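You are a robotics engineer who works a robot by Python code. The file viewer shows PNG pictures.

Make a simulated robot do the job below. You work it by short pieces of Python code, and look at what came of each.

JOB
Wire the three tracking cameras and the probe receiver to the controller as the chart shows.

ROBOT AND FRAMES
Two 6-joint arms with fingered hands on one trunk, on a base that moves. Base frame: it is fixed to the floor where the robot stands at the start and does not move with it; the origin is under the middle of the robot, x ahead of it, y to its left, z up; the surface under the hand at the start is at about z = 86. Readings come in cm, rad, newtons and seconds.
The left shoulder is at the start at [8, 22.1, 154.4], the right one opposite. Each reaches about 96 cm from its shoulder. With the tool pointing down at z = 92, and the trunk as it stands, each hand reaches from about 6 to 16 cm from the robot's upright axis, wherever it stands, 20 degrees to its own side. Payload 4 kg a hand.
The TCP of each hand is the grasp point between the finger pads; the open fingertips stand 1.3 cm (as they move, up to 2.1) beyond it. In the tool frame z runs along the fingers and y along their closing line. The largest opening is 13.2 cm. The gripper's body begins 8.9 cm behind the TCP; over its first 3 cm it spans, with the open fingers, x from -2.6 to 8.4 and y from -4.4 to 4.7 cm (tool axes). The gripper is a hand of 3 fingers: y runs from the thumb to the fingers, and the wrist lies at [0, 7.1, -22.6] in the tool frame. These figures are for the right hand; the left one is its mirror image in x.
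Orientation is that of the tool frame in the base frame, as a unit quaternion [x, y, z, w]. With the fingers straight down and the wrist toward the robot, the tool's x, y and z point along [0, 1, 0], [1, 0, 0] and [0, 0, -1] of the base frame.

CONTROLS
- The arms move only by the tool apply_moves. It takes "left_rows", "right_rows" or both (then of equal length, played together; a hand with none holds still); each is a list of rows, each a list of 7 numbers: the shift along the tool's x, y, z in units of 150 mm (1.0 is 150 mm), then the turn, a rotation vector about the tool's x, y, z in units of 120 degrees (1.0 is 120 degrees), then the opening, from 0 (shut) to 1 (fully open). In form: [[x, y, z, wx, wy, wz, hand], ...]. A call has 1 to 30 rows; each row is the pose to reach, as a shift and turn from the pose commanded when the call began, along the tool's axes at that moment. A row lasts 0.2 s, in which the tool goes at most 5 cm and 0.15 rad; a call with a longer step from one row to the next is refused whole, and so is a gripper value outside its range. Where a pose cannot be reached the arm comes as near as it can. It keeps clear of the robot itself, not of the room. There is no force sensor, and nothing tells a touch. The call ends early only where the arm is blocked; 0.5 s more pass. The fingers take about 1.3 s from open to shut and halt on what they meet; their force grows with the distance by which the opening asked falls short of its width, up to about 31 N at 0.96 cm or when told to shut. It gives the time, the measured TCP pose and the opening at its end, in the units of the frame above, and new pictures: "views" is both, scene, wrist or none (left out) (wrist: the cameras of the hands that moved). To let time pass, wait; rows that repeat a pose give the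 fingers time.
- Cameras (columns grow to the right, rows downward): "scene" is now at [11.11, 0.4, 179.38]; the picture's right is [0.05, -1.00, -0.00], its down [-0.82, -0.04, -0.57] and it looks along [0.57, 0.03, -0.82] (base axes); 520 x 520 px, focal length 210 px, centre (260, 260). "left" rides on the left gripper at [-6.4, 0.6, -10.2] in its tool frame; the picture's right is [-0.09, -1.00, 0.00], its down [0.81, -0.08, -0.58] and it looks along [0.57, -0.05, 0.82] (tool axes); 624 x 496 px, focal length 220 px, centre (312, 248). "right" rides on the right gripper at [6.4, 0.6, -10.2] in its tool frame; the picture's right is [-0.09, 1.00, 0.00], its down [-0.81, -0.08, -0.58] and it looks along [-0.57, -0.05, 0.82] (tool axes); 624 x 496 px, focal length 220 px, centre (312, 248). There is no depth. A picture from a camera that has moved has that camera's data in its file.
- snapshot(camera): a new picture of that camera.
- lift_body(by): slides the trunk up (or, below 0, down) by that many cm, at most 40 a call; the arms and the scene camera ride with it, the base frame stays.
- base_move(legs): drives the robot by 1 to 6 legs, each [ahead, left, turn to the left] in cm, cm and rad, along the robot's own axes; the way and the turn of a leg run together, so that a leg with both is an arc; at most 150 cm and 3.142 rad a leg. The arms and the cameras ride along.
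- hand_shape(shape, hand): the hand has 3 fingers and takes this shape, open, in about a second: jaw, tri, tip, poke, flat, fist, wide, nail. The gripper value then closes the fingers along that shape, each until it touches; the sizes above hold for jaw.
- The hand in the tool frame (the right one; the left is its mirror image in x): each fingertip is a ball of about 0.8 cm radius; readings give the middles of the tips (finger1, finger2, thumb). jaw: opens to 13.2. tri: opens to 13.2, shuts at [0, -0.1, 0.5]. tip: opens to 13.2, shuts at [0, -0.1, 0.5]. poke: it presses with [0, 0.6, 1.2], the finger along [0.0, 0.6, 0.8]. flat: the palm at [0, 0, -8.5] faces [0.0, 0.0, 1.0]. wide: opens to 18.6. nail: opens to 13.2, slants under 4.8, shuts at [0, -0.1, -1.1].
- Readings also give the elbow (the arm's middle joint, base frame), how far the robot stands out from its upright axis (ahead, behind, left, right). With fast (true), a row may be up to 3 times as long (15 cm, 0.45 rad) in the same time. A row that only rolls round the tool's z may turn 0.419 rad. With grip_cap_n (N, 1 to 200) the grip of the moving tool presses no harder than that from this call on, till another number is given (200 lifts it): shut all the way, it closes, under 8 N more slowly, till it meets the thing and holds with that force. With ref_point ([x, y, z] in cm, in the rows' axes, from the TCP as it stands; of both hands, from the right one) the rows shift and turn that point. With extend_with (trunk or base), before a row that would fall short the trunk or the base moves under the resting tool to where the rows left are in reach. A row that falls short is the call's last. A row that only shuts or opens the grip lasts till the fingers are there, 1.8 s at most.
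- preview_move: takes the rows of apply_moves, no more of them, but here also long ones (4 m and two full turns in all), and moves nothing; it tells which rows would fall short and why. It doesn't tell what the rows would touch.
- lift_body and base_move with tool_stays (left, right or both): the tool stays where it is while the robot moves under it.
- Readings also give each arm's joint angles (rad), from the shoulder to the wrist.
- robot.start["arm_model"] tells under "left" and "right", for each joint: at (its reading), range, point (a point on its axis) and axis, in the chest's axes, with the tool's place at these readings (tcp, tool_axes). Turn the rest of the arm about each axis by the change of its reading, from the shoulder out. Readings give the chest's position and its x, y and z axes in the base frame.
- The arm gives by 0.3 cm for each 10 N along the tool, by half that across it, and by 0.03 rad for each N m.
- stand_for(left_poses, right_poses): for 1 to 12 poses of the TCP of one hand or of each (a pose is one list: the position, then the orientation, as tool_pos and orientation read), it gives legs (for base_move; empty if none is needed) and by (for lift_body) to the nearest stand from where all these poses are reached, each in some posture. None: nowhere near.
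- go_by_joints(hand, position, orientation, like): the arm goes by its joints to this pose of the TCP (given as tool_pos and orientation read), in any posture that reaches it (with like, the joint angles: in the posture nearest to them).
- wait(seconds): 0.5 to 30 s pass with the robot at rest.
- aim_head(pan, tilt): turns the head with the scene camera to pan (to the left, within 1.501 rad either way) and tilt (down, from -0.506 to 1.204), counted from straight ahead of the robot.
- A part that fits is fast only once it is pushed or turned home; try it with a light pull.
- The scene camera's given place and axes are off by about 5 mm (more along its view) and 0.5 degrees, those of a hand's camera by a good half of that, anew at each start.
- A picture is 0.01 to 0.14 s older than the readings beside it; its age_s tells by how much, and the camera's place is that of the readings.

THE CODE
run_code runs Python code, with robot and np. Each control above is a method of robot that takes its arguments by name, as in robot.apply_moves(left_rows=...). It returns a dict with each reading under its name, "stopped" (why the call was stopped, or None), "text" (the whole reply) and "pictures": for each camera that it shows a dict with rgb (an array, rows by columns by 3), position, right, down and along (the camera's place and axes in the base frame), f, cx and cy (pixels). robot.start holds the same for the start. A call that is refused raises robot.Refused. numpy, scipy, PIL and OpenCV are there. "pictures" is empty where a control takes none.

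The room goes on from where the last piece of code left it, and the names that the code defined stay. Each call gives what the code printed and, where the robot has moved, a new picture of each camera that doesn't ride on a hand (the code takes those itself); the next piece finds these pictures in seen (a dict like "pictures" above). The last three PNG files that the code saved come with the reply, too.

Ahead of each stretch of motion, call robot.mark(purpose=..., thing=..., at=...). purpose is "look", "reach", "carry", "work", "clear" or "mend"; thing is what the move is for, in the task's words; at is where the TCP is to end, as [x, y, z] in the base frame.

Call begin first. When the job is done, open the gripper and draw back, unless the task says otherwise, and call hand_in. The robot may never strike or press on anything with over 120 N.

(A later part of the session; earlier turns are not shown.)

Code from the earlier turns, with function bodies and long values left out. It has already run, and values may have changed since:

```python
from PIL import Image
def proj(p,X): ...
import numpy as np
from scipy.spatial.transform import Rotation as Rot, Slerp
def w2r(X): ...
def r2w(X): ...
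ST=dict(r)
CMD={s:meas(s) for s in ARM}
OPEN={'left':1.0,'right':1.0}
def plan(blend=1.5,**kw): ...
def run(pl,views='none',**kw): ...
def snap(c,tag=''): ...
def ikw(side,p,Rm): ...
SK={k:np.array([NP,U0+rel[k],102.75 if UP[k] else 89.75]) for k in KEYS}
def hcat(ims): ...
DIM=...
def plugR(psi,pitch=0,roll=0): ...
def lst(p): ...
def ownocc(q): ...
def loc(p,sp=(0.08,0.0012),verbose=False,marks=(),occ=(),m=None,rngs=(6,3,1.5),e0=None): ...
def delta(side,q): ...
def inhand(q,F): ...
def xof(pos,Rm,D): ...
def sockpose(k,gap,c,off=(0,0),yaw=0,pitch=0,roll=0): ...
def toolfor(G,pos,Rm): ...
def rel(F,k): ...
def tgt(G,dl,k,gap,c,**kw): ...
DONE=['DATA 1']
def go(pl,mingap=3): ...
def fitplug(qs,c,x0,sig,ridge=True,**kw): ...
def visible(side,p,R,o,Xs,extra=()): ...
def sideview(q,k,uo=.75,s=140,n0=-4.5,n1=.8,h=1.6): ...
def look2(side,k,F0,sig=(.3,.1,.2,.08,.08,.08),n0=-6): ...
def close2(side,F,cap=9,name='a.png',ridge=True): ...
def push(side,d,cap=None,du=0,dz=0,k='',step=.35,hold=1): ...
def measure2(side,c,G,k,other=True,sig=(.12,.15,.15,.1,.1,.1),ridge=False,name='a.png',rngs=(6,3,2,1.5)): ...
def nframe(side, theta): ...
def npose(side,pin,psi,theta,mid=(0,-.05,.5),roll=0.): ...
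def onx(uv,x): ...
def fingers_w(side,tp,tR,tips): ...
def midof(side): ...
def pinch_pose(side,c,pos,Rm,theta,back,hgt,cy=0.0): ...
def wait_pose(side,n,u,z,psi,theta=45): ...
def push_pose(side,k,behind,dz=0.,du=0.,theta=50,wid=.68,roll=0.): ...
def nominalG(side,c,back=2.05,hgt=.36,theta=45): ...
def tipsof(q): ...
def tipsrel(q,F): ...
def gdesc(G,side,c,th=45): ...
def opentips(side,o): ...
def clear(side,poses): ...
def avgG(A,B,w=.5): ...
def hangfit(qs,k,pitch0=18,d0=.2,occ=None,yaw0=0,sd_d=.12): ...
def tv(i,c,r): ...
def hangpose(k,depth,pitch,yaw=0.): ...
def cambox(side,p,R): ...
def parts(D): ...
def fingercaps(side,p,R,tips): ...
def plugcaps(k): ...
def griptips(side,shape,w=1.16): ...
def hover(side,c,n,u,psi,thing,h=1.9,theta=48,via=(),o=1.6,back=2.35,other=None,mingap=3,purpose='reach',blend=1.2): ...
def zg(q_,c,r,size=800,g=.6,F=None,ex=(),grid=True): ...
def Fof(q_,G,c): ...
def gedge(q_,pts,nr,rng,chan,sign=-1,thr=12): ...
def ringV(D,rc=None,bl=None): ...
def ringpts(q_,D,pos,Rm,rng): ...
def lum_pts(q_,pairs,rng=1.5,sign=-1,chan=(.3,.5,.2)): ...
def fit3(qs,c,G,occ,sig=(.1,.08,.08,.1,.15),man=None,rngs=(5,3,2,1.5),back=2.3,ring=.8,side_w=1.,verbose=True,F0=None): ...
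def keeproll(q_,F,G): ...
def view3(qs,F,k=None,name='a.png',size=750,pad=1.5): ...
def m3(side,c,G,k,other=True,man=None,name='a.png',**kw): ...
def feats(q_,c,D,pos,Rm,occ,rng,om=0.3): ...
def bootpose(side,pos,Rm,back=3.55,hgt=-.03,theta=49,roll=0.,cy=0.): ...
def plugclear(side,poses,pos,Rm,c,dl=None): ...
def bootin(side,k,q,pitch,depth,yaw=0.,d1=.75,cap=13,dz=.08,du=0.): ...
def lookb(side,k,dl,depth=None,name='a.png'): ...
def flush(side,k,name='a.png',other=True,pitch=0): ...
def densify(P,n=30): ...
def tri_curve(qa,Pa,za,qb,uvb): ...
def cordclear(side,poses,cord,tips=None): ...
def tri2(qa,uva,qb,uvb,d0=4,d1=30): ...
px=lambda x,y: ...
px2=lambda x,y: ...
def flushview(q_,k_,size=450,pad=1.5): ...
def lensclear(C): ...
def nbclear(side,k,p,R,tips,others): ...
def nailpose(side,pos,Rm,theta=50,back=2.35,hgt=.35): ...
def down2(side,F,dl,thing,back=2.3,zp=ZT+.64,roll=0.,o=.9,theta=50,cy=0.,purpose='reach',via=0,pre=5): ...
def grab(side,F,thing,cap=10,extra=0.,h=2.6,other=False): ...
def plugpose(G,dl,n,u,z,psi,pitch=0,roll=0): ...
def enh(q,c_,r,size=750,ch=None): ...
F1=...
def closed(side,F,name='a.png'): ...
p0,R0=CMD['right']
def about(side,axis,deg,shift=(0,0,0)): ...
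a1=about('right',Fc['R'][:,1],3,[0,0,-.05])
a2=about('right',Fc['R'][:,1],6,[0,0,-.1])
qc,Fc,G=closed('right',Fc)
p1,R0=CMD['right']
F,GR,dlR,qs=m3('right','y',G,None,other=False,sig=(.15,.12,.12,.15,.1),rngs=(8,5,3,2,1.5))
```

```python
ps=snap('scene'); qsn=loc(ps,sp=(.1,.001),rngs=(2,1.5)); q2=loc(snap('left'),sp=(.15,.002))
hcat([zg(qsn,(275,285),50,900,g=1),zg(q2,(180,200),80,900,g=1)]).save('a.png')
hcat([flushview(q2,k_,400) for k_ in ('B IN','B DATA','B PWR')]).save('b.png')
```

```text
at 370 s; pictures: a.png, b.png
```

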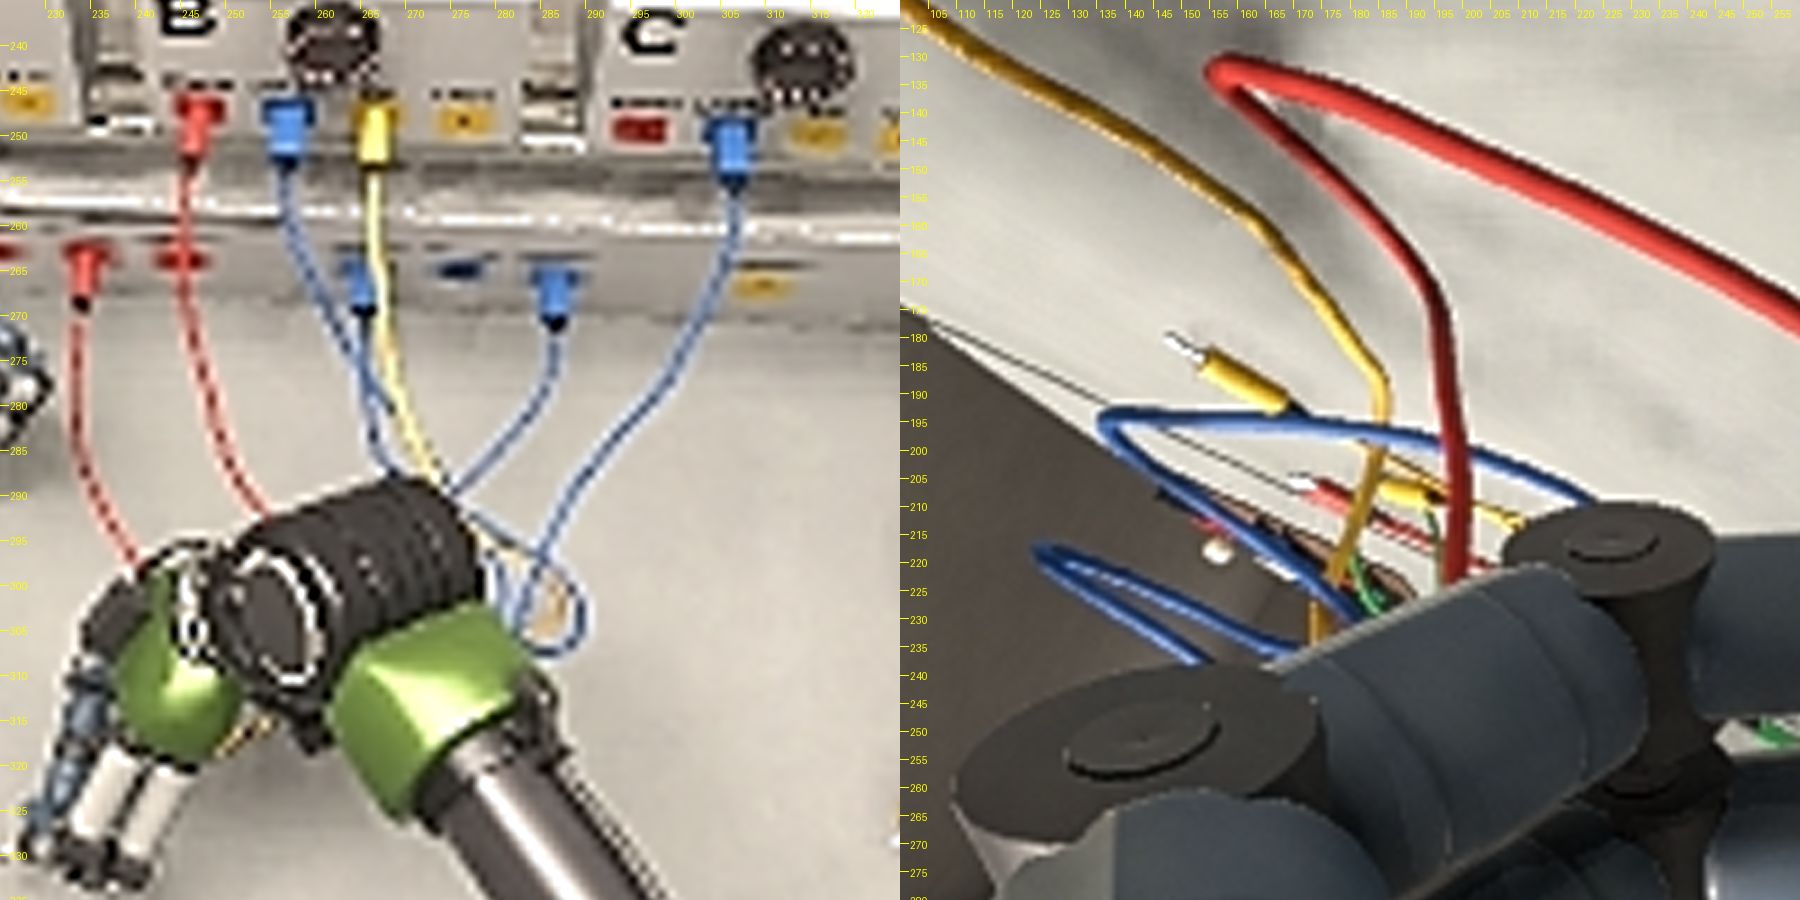

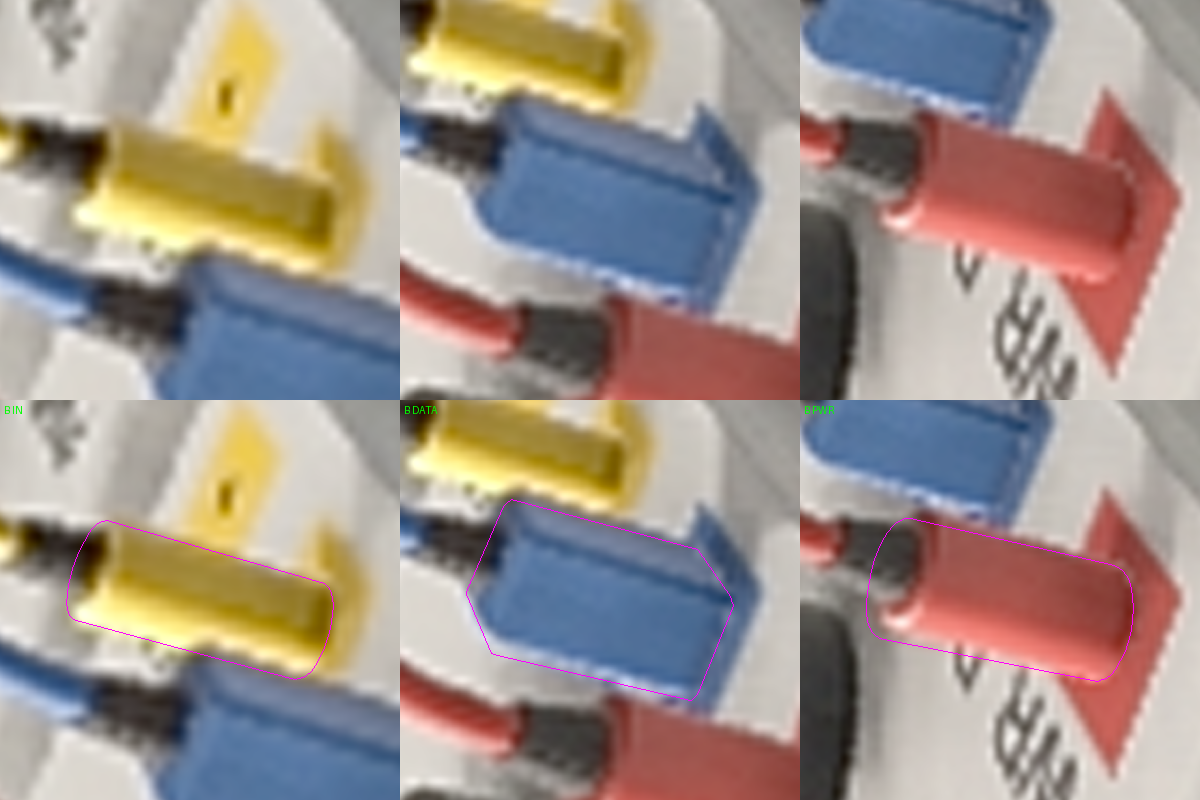

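```python
k='C OUT'; tips=ST['right_fingertips']
for g in (.9,-.4,-.7):
    a_=toolfor(GR,*sockpose(k,g,'y')); print(g,nbclear('right',k,*a_,tips,DONE),nbclear('right',k,*a_,opentips('right',1.2),DONE))
d0=(r2w([.2,-.15,0.]),dlR[1])
W=[(57,38.5,94,106),(58,28,99,70),(61,14,101,30),(68,4.8,102.6,5),(78,2.9,102.75,0)]
w=[(*plugpose(GR,d0,*x),0.,.55) for x in W]+[(*tgt(GR,d0,k,2.6,'y'),0.,.45),(*tgt(GR,d0,k,.9,'y'),0.,.2)]
pl=plan(blend=3.,right=w); robot.mark(purpose='carry',thing='other plug of the yellow cord to C OUT',at=lst(w[-1][0]))
if go(pl): F,GR2,dlR,qs=m3('right','y',GR,k,sig=(.15,.12,.12,.15,.15),rngs=(8,5,3,2,1.5))
```

```text
0.9 ({'C DATA': [4.3, 4.62]}, 'panel', 2.01, 'lens', 2.66) ({'C DATA': [4.08, 4.42]}, 'panel', 1.83, 'lens', 1.98)
-0.4 ({'C DATA': [4.01, 4.65]}, 'panel', 0.71, 'lens', 1.76) ({'C DATA': [3.8, 4.48]}, 'panel', 0.53, 'lens', 1.04)
-0.7 ({'C DATA': [3.98, 4.68]}, 'panel', 0.41, 'lens', 1.56) ({'C DATA': [3.78, 4.53]}, 'panel', 0.23, 'lens', 0.83)
right rows 39 min margin [1.26 0.66 0.25 2.39 0.48 0.54] max step 0.08 end q [-0.01  0.12  0.    1.82 -0.48 -1.51 -0.98]
arm gap 11.4
right t 379.2 rig [ 83.03   2.78 103.01] err [0.27 0.01 0.07] rot [ 0.01 -0.02  0.1 ] open 0.01
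pivot shift [ 0.11 -0.2   0.35] yaw,pitch [-3.3  1.2] tip sd [0.059 0.029 0.047] n [16, 16] rms 0.43
tip-socket [-0.67 -0.27  0.49] ypr [-3.3  1.2  0. ] | if unmoved in hand [-0.78  0.14  0.05]
front face from pinch [ 2.18 -0.53  0.06] yaw,pitch,roll [-11.6   2.1  -6.4] tips rel [[-2.47, 1.33, 0.03], [-0.98, -0.25, 1.39], [-2.09, -0.94, 0.2]]
true-cmd [ 0.32 -0.    0.06] tips [[1.29, 1.02, -0.99], [-1.2, 0.48, -1.25], [-0.03, -0.8, -1.37]]
at 379 s; pictures: scene, a.png
```

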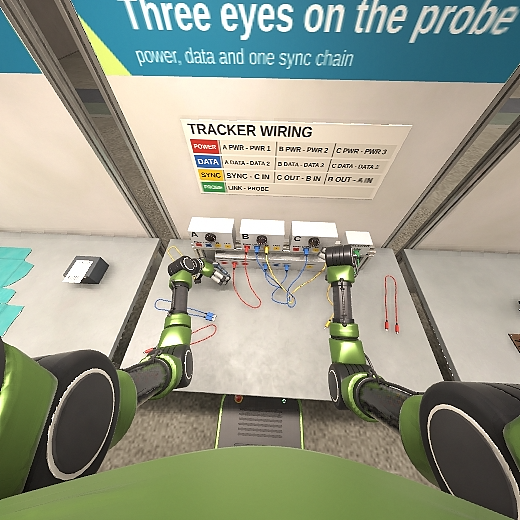

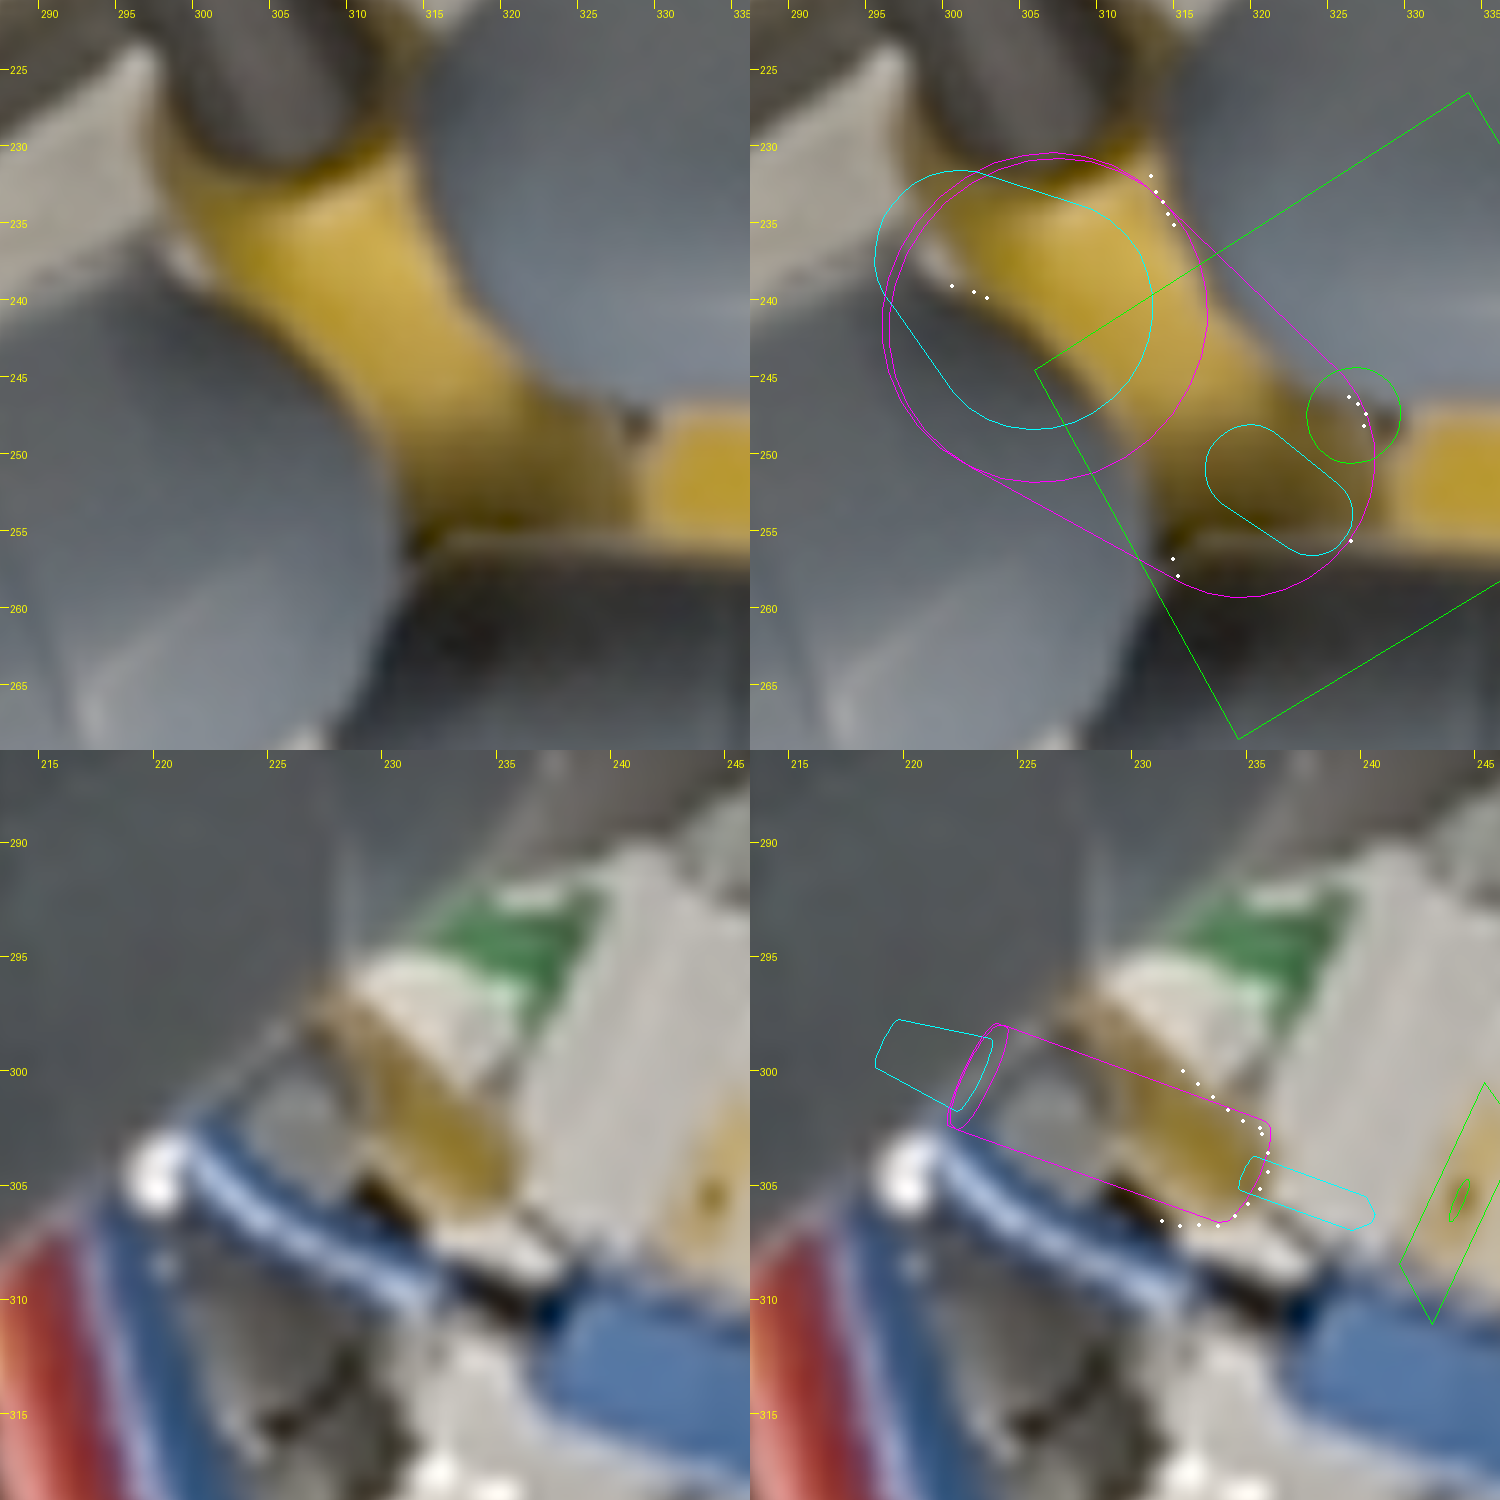

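```python
def refit(qs,c,G,k,pitch,yaw=None,back=2.15,man=None,sig=(.15,.12,.12,.15,.15),rngs=(6,4,3,2,1.5),name='a.png',**kw):
    F0=Fof(qs[0],G,c); piv=F0['pos']-F0['R'][:,0]*back; y_=F0['x'][3] if yaw is None else np.radians(yaw); Rm=plugR(y_,np.radians(pitch)); pos=piv+Rm[:,0]*back
    F0=dict(pos=pos,R=Rm,x=xof(pos,Rm,DIM[c])); oc=ownocc(qs[0]); occ=[oc]+[oc+ownocc(q_) for q_ in qs[1:]]
    F=fit3(qs,c,G,occ,F0=F0,back=back,man=man,sig=sig,rngs=rngs,**kw); G2=keeproll(qs[0],F,G); side=qs[0]['cam']
    if k: print(*rel(F,k))
    print(*gdesc(G2,side,c),'tips rel',tipsrel(qs[0],F).round(2).tolist()); view3(qs,F,k,name); return F,G2
F,GR2=refit(qs,'y',GR,k,24)
Image.fromarray(qs[0]['rgb']).resize((1248,992),Image.LANCZOS).save('b.png')
```

```text
pivot shift [ 0.19  0.02 -0.13] yaw,pitch [-10.9  18.5] tip sd [0.058 0.031 0.078] n [50, 14] rms 0.37
tip-socket [-0.83 -0.46  1.04] ypr [-10.9  18.5   0. ]
front face from pinch [ 2.12 -0.53  0.21] yaw,pitch,roll [-17.1  20.1  -4.9] tips rel [[-2.49, 1.04, 0.64], [-0.48, -0.34, 1.44], [-1.8, -1.16, 0.6]]
at 379 s; pictures: a.png, b.png
```

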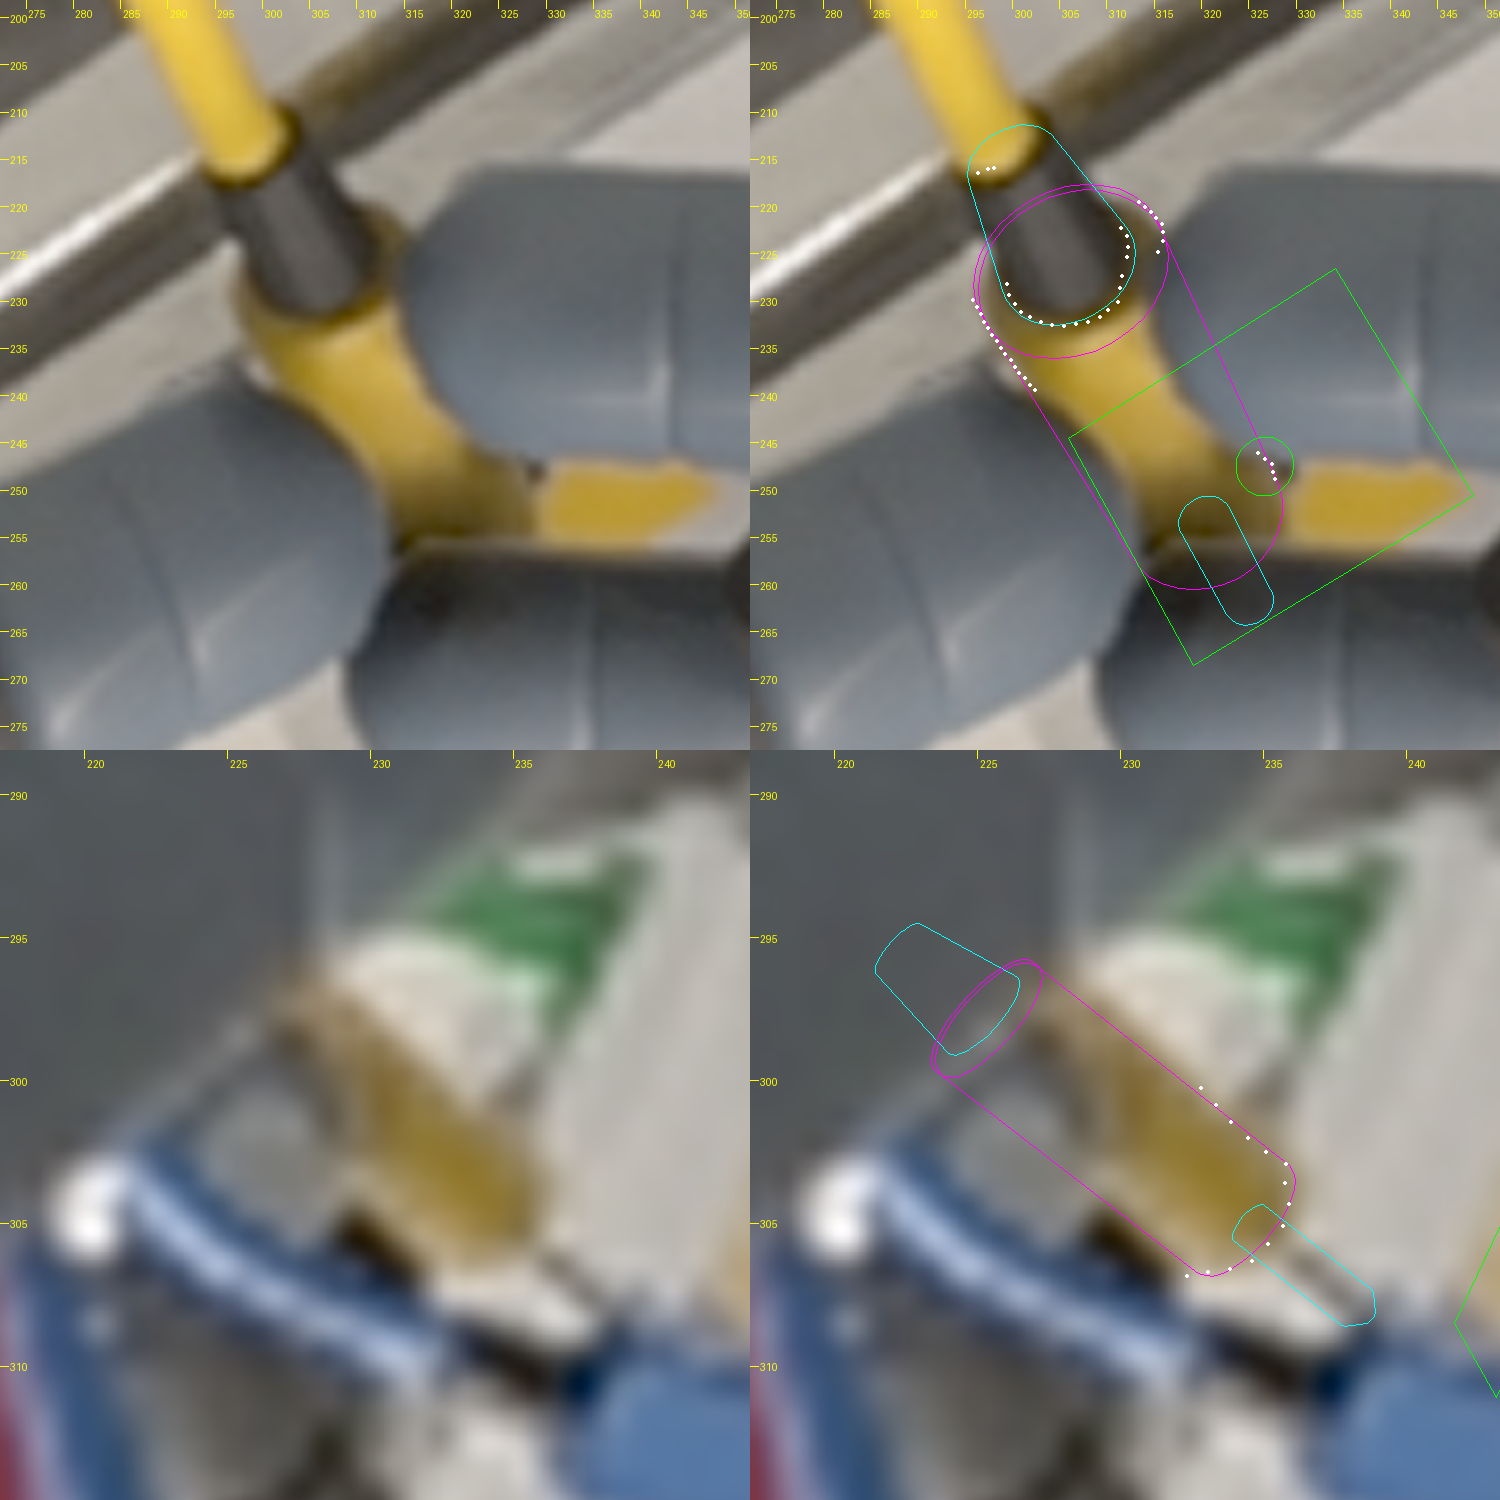

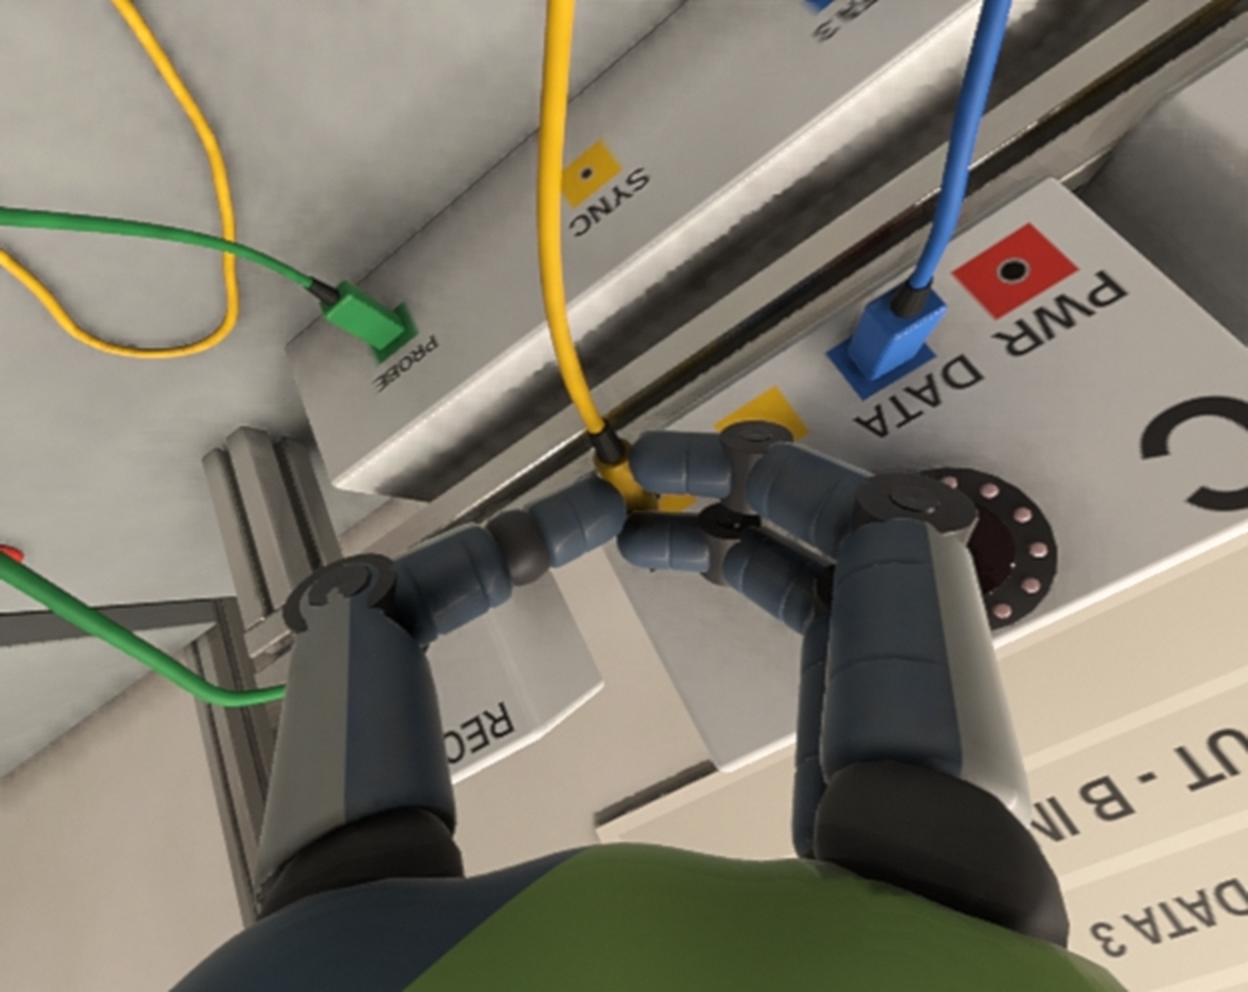

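```python
tips=ST['right_fingertips']
for pi,ya,ro in ((0,0,0),(6,0,0),(10,0,0),(10,-4,0),(14,-4,0),(6,0,-15),(6,0,15)):
    a_=toolfor(GR2,*sockpose(k,-.35,'y',pitch=np.radians(pi),yaw=np.radians(ya),roll=np.radians(ro))); 
    print(pi,ya,ro,nbclear('right',k,*a_,tips,DONE),nbclear('right',k,*a_,opentips('right',1.0),DONE),'wrist',w2r(a_[0]+a_[1]@[0,7.1,-22.6]).round(1),ikw('right',*a_) is not None if False else '')
```

```text
0 0 0 ({'C DATA': [4.17, 4.79]}, 'panel', 0.35, 'lens', 1.13) ({'C DATA': [4.0, 4.65]}, 'panel', 0.1, 'lens', 0.32) wrist [ 76.5   3.7 125.2] 
6 0 0 ({'C DATA': [4.08, 4.65]}, 'panel', 0.64, 'lens', 1.49) ({'C DATA': [3.9, 4.49]}, 'panel', 0.4, 'lens', 0.71) wrist [ 74.2   3.7 124. ] 
10 0 0 ({'C DATA': [4.03, 4.57]}, 'panel', 0.82, 'lens', 1.75) ({'C DATA': [3.84, 4.4]}, 'panel', 0.59, 'lens', 1.01) wrist [ 72.7   3.7 123.1] 
10 -4 0 ({'C DATA': [3.73, 4.32]}, 'panel', 0.72, 'lens', 1.48) ({'C DATA': [3.55, 4.16]}, 'panel', 0.43, 'lens', 0.71) wrist [ 72.8   4.7 123.1] 
14 -4 0 ({'C DATA': [3.67, 4.23]}, 'panel', 0.89, 'lens', 1.75) ({'C DATA': [3.48, 4.07]}, 'panel', 0.61, 'lens', 1.0) wrist [ 71.4   4.8 122. ] 
6 0 -15 ({'C DATA': [3.32, 3.72]}, 'panel', 0.59, 'lens', 0.58) ({'C DATA': [3.1, 3.54]}, 'panel', 0.33, 'lens', 0.08) wrist [ 74.3   9.5 123. ] 
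6 0 15 ({'C DATA': [4.86, 5.43]}, 'panel', 0.67, 'lens', 2.79) ({'C DATA': [4.77, 5.36]}, 'panel', 0.45, 'lens', 1.96) wrist [ 74.2  -2.1 123.4] 
at 379 s; pictures: none, as the robot has not moved
```

```python
kw=dict(pitch=np.radians(7),yaw=np.radians(-1),roll=np.radians(4))
a_=tgt(GR2,dlR,k,.45,'y',**kw); pl=plan(blend=.5,right=[(*a_,0.,.35)])
robot.mark(purpose='carry',thing='other plug of the yellow cord to C OUT',at=lst(a_[0]))
if go(pl): F,GR3,dlR,qs=m3('right','y',GR2,k)
```

```text
right rows 7 min margin [1.8  1.28 0.75 2.41 0.38 1.73] max step 0.05 end q [ 0.06  0.23  0.    1.72 -0.33 -1.63 -1.27]
arm gap 32.5
right t 381.1 rig [ 83.23   2.86 102.56] err [0.21 0.06 0.15] rot [0.16 0.07 0.06] open 0.01
pivot shift [-0.03 -0.   -0.02] yaw,pitch [-1.9  6.2] tip sd [0.04  0.037 0.064] n [55, 15] rms 0.39
tip-socket [-0.52 -0.17 -0.04] ypr [-1.9  6.2  0. ] | if unmoved in hand [-0.49 -0.1   0.03]
front face from pinch [ 2.08 -0.57  0.16] yaw,pitch,roll [-18.3  19.5  -4.5] tips rel [[-2.48, 1.01, 0.71], [-0.46, -0.37, 1.47], [-1.75, -1.18, 0.57]]
true-cmd [ 0.28 -0.11  0.09] tips [[1.29, 1.02, -0.99], [-1.2, 0.48, -1.25], [-0.03, -0.8, -1.37]]
at 381 s; pictures: scene, a.png
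```

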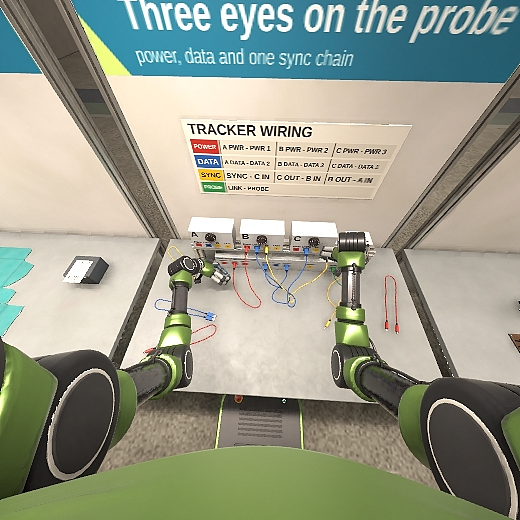

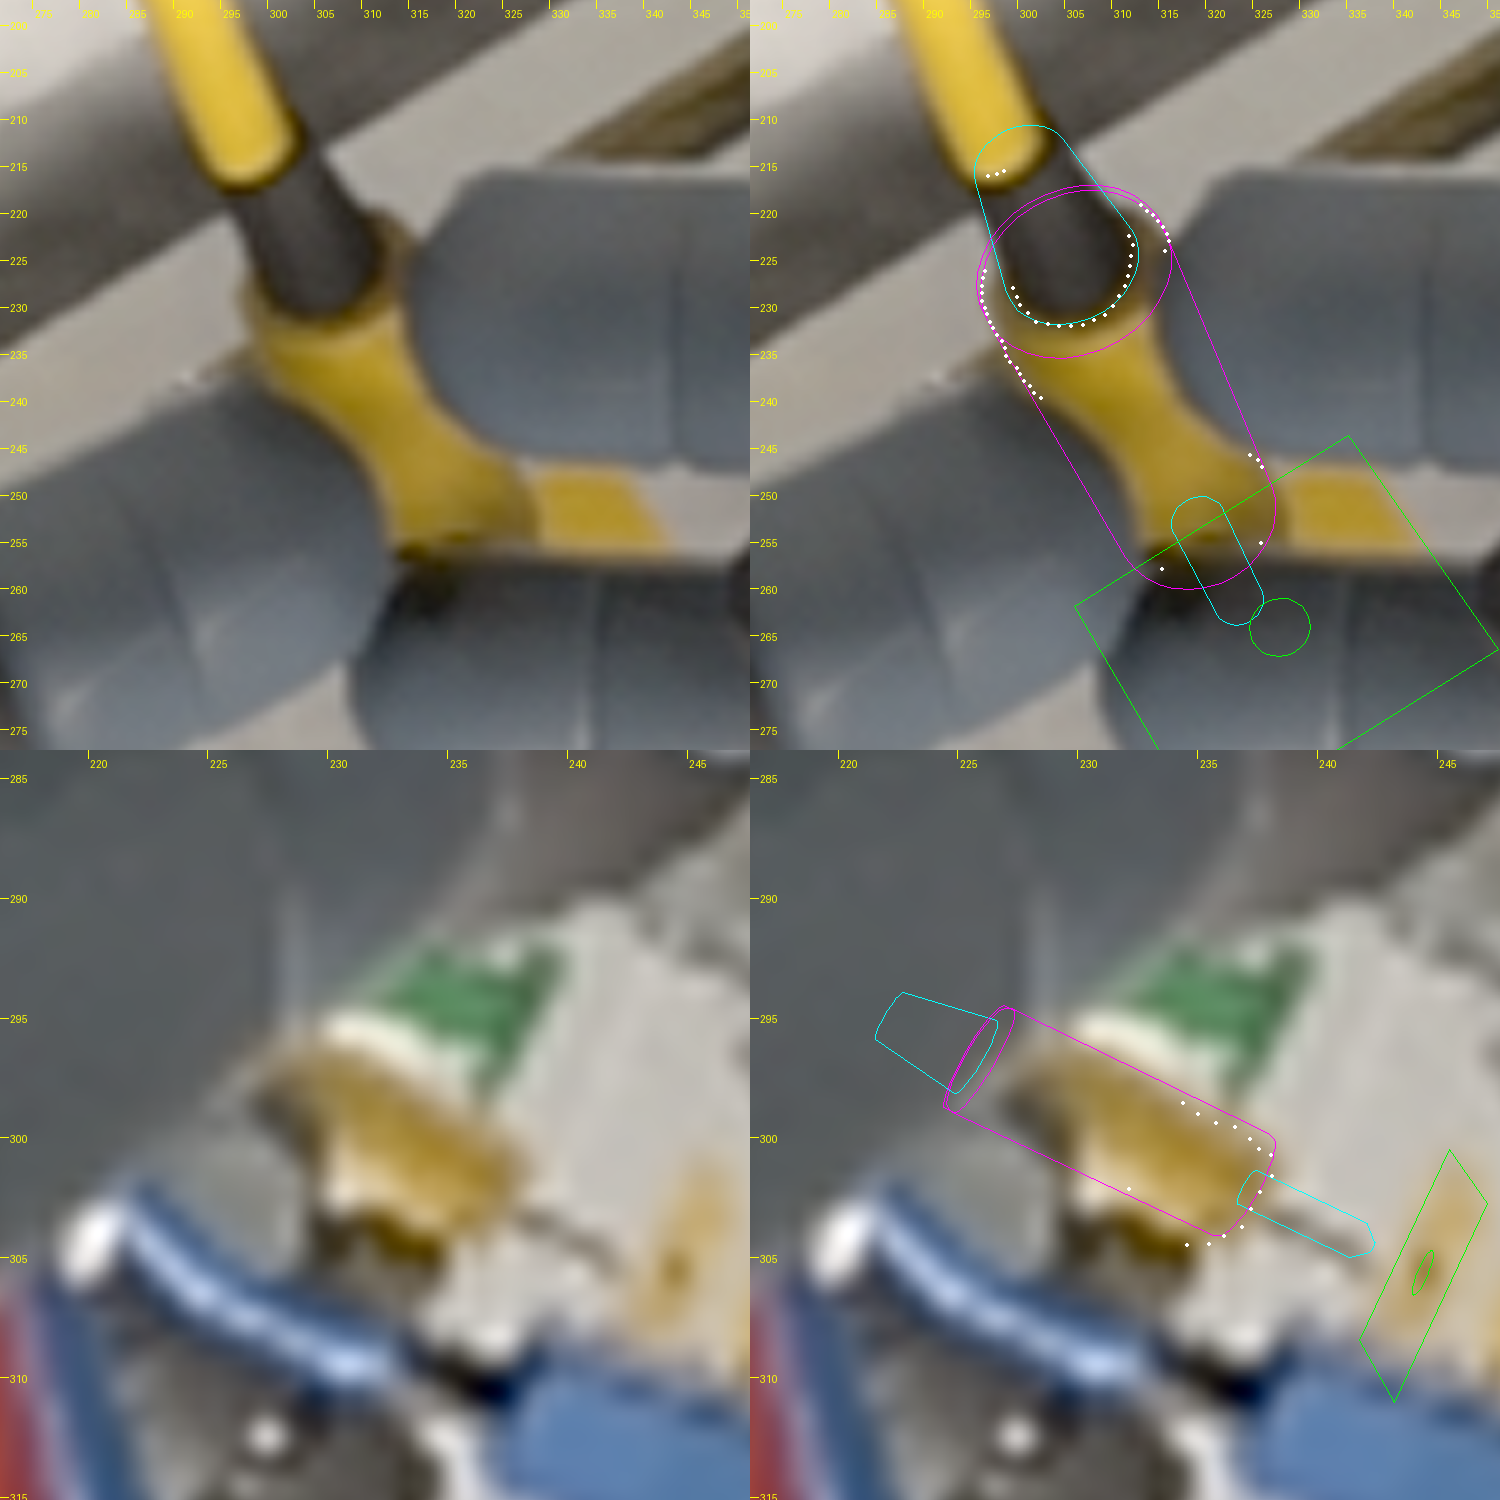

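```python
g0=qs[0]['rgb'].astype(float)@[.3,.59,.11]; print(np.arange(322,334)); print(g0[245:258,322:334].round().astype(int))
g1=qs[1]['rgb'].astype(float)@[.3,.59,.11]; print(np.arange(228,247)); print(g1[295:310,228:247].round().astype(int))
print(proj(qs[1],np.array([F['pos'],F['pos']+F['R'][:,0]*1.36,r2w(SK[k])])).round(2)); print(parts(DIM['y']).keys())
```

```text
[322 323 324 325 326 327 328 329 330 331 332 333]
[[ 84  79  73  66  65  67  65  64  64  62  64  63]
 [ 81  78  77  73  82  94  87  83  82  78  77  76]
 [ 78  76  72  70  78  98 107 108 105 102 103 104]
 [ 79  77  73  69  72  89 103 105 103 103 103 102]
 [ 74  73  72  65  65  72  93 100 100  98 100 100]
 [ 69  65  63  63  62  65  84 102 101 103 104 104]
 [ 60  57  55  57  58  58  73  99 103 103 102 103]
 [ 58  52  52  52  54  54  66  94 102 102 102 101]
 [ 54  50  50  50  51  52  65  96 104 104 104 102]
 [ 40  45  49  52  53  53  65  94 104 103 103 104]
 [ 37  44  50  52  55  58  60  78  86  91  92  96]
 [ 29  31  34  34  37  41  44  49  54  56  57  61]
 [ 19  20  21  22  21  22  22  24  25  27  30  33]]
[228 229 230 231 232 233 234 235 236 237 238 239 240 241 242 243 244 245 246]
[[111 113 204 217 204 159  90  80  70  54  99 164 156 158 168 157 160 155 155]
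 [102 102 115 140 194 209 168 163 108  67 148 162 155 167 164 153 156 158 150]
 [ 66  79  85  96 107 150 164 160  82 108 167 158 156 170 165 158 155 156 162]
 [ 49  71  88  84  92  96 121 145 102 160 162 156 161 166 159 158 157 158 160]
 [ 37  48  96  96  98  86  95 107 116 151 166 159 167 164 160 159 158 161 154]
 [ 50  44 131 117 109  98  87  92 100 106 146 163 166 160 159 160 158 152 159]
 [ 95  63 159 164 146 113 109  96  81  91 128 173 162 161 162 159 156 140 147]
 [ 98  72 171 147 148 137 125 112  97  97 154 174 166 162 162 159 153 139 144]
 [108  30  43  36  45 110 128  91  98 110  78 103 155 165 165 156 140 135 140]
 [ 99  29  19  47  26  32  44 127 124 171 142 122  91 107 161 149 125 143 152]
 [ 59  29  40  60  49  45  43 148 156 170 162 161 175 110 132 142  88 138 156]
 [ 34  35  39  47  62  58  97 163 161 170 159 161 166 160 142 132 116 143 156]
 [ 66  46  38  43  56  72 146 168 168 178 130 106 156 142 134 128 132 156 161]
 [123 109  87  73  63  33  80  94 173 175  62  76  96  89 107 131 142 146 160]
 [ 50  88 170 155 100  30  14  14  45  46  22  55  63  76  90  96 105 105 148]]
[[237.08 302.07]
 [242.27 304.56]
 [244.4  305.63]]
dict_keys(['body', 'nose', 'boot', 'cord', 'rear'])
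at 381 s; pictures: none, as the robot has not moved
```

```python
def pinpts(c0,c1,hw):
    c0,c1=np.array(c0,float),np.array(c1,float); t=(c1-c0)/np.linalg.norm(c1-c0); n=np.array([-t[1],t[0]])
    return [tuple(c0+(c1-c0)*s+n*sg*hw) for s in (0,.5,1) for sg in (-1,1)]
man=[(0,'body',[(327.3,248.4),(328.1,250),(328.45,252),(328.45,254)],.3),(1,'nose',pinpts((238.2,303.4),(241.2,304.9),.72),.3)]
F,GR3=refit(qs,'y',GR3,k,8,yaw=0,man=man,back=2.08,sig=(.1,.08,.08,.1,.15),rngs=(3,2,1.5))
```

```text
pivot shift [0.02 0.   0.02] yaw,pitch [-1.8  8.9] tip sd [0.037 0.02  0.028] n [62, 20] rms 0.37
tip-socket [-0.52 -0.16  0.14] ypr [-1.8  8.9  0. ]
front face from pinch [ 2.08 -0.55  0.28] yaw,pitch,roll [-17.7  22.1  -4.7] tips rel [[-2.47, 1.01, 0.71], [-0.42, -0.38, 1.38], [-1.76, -1.18, 0.54]]
at 381 s; pictures: a.png
```

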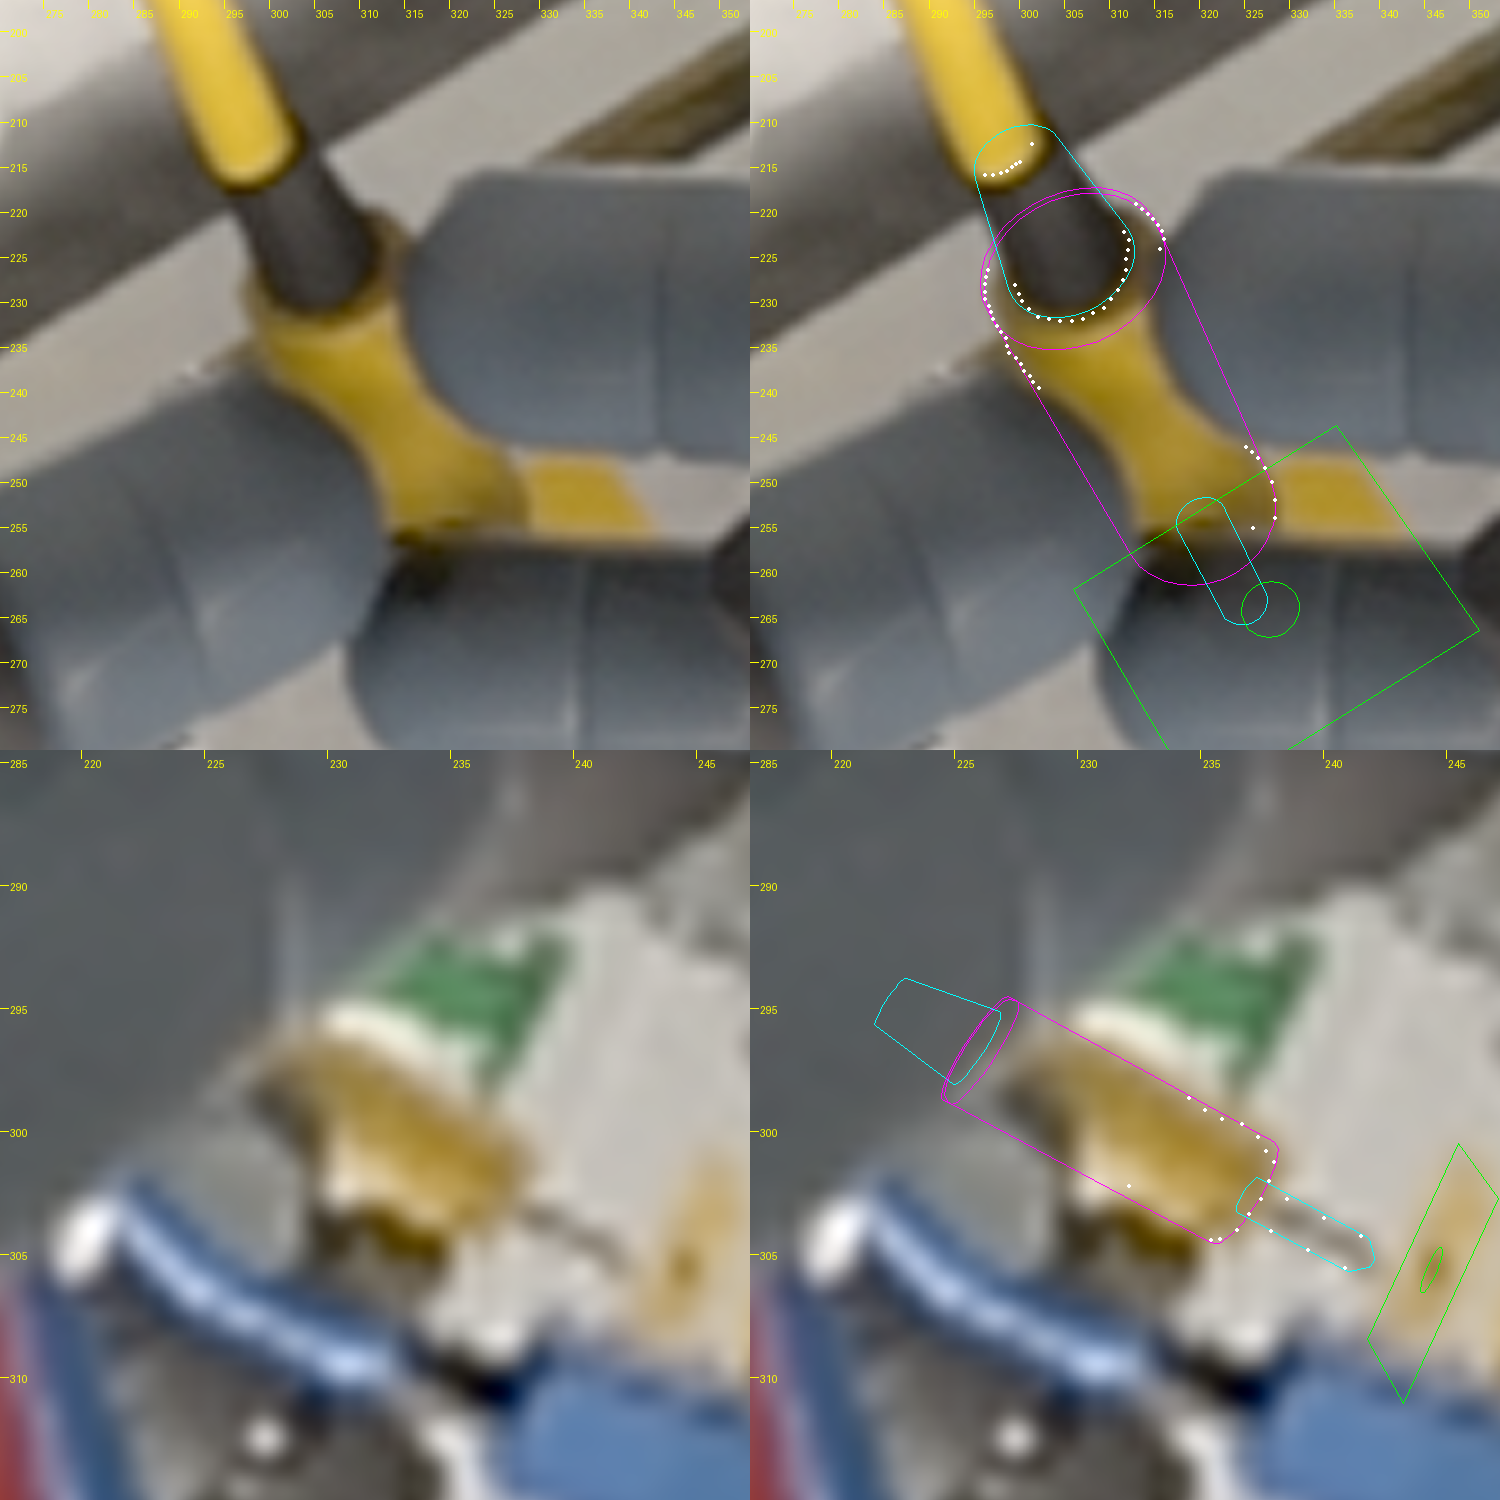

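```python
man=[(0,'body',[(327.8,248.9),(328.6,250.5),(328.9,252.5),(328.9,254.5)],.3),(1,'nose',pinpts((238.4,303.62),(241.4,305.12),.72),.3)]
F,GR3=refit(qs,'y',GR3,k,9,yaw=0,man=man,back=2.08,sig=(.1,.08,.08,.1,.15),rngs=(3,2,1.5))
t=rel(F,k)[1]; p0,R0=CMD['right']; d=np.array([-.17,0,-.01])-t; print(d)
robot.mark(purpose='carry',thing='other plug of the yellow cord to C OUT',at=lst(p0+r2w(d)))
run({'right':[(p0+r2w(d*[.5,1,1]),R0,0.),(p0+r2w(d),R0,0.)]})
q=loc(snap('right'),sp=(.15,.002)); q2=loc(snap('left'),sp=(.15,.002),occ=ownocc(q)); qs=[q,q2]; dlR=delta('right',q)
F=Fof(q,GR3,'y'); F['E']=[np.zeros((0,2))]*2; print(*rel(F,k),w2r(dlR[0]).round(2)); view3(qs,F,k)
g1=qs[1]['rgb'].astype(float)@[.3,.59,.11]; print(np.arange(234,248)); print(g1[299:309,234:248].round().astype(int)); print(proj(qs[1],np.array([F['pos'],F['pos']+F['R'][:,0]*1.36,r2w(SK[k])])).round(2)-.5)
```

```text
pivot shift [ 0.02  0.01 -0.  ] yaw,pitch [-1.4  9.6] tip sd [0.035 0.02  0.029] n [62, 19] rms 0.3
tip-socket [-0.51 -0.13  0.18] ypr [-1.4  9.6  0. ]
front face from pinch [ 2.09 -0.53  0.3 ] yaw,pitch,roll [-17.3  22.8  -4.9] tips rel [[-2.47, 1.0, 0.72], [-0.42, -0.39, 1.36], [-1.77, -1.19, 0.54]]
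[ 0.34  0.13 -0.19]
right t 382.3 rig [ 83.59   2.95 102.25] err [0.23 0.01 0.03] rot [0.16 0.07 0.06] open 0.01
tip-socket [-0.13 -0.03 -0.07] ypr [-1.4  9.6  4.3] [ 0.32 -0.13  0.03]
[234 235 236 237 238 239 240 241 242 243 244 245 246 247]
[[ 95  86  78  84  99 139 186 167 160 161 164 164 159 161]
 [135 117 114  85  82  82 101 170 163 161 163 160 161 162]
 [167 169 150 125  84  70 106 172 166 163 162 146 151 156]
 [ 78  95 106 124  98 101  76 159 167 164 154 141 143 159]
 [ 16  22  46  87 109 158 125  95 100 151 149 139 144 165]
 [ 48  34  22  92 154 176 176 153 118  76 108 146 160 165]
 [ 63  57  65 181 179 172 167 168 151 127  76 146 158 160]
 [ 57  74 109 195 176 175 172 162 145 127 119 143 153 155]
 [ 60  75 126 193 144 113 170 153 141 121 127 153 163 151]
 [ 34  68 181 188  64  76 107 103 107 126 132 143 160 146]]
[[238.5  301.85]
 [243.48 304.65]
 [243.88 305.14]]
at 382 s; pictures: scene, a.png
```

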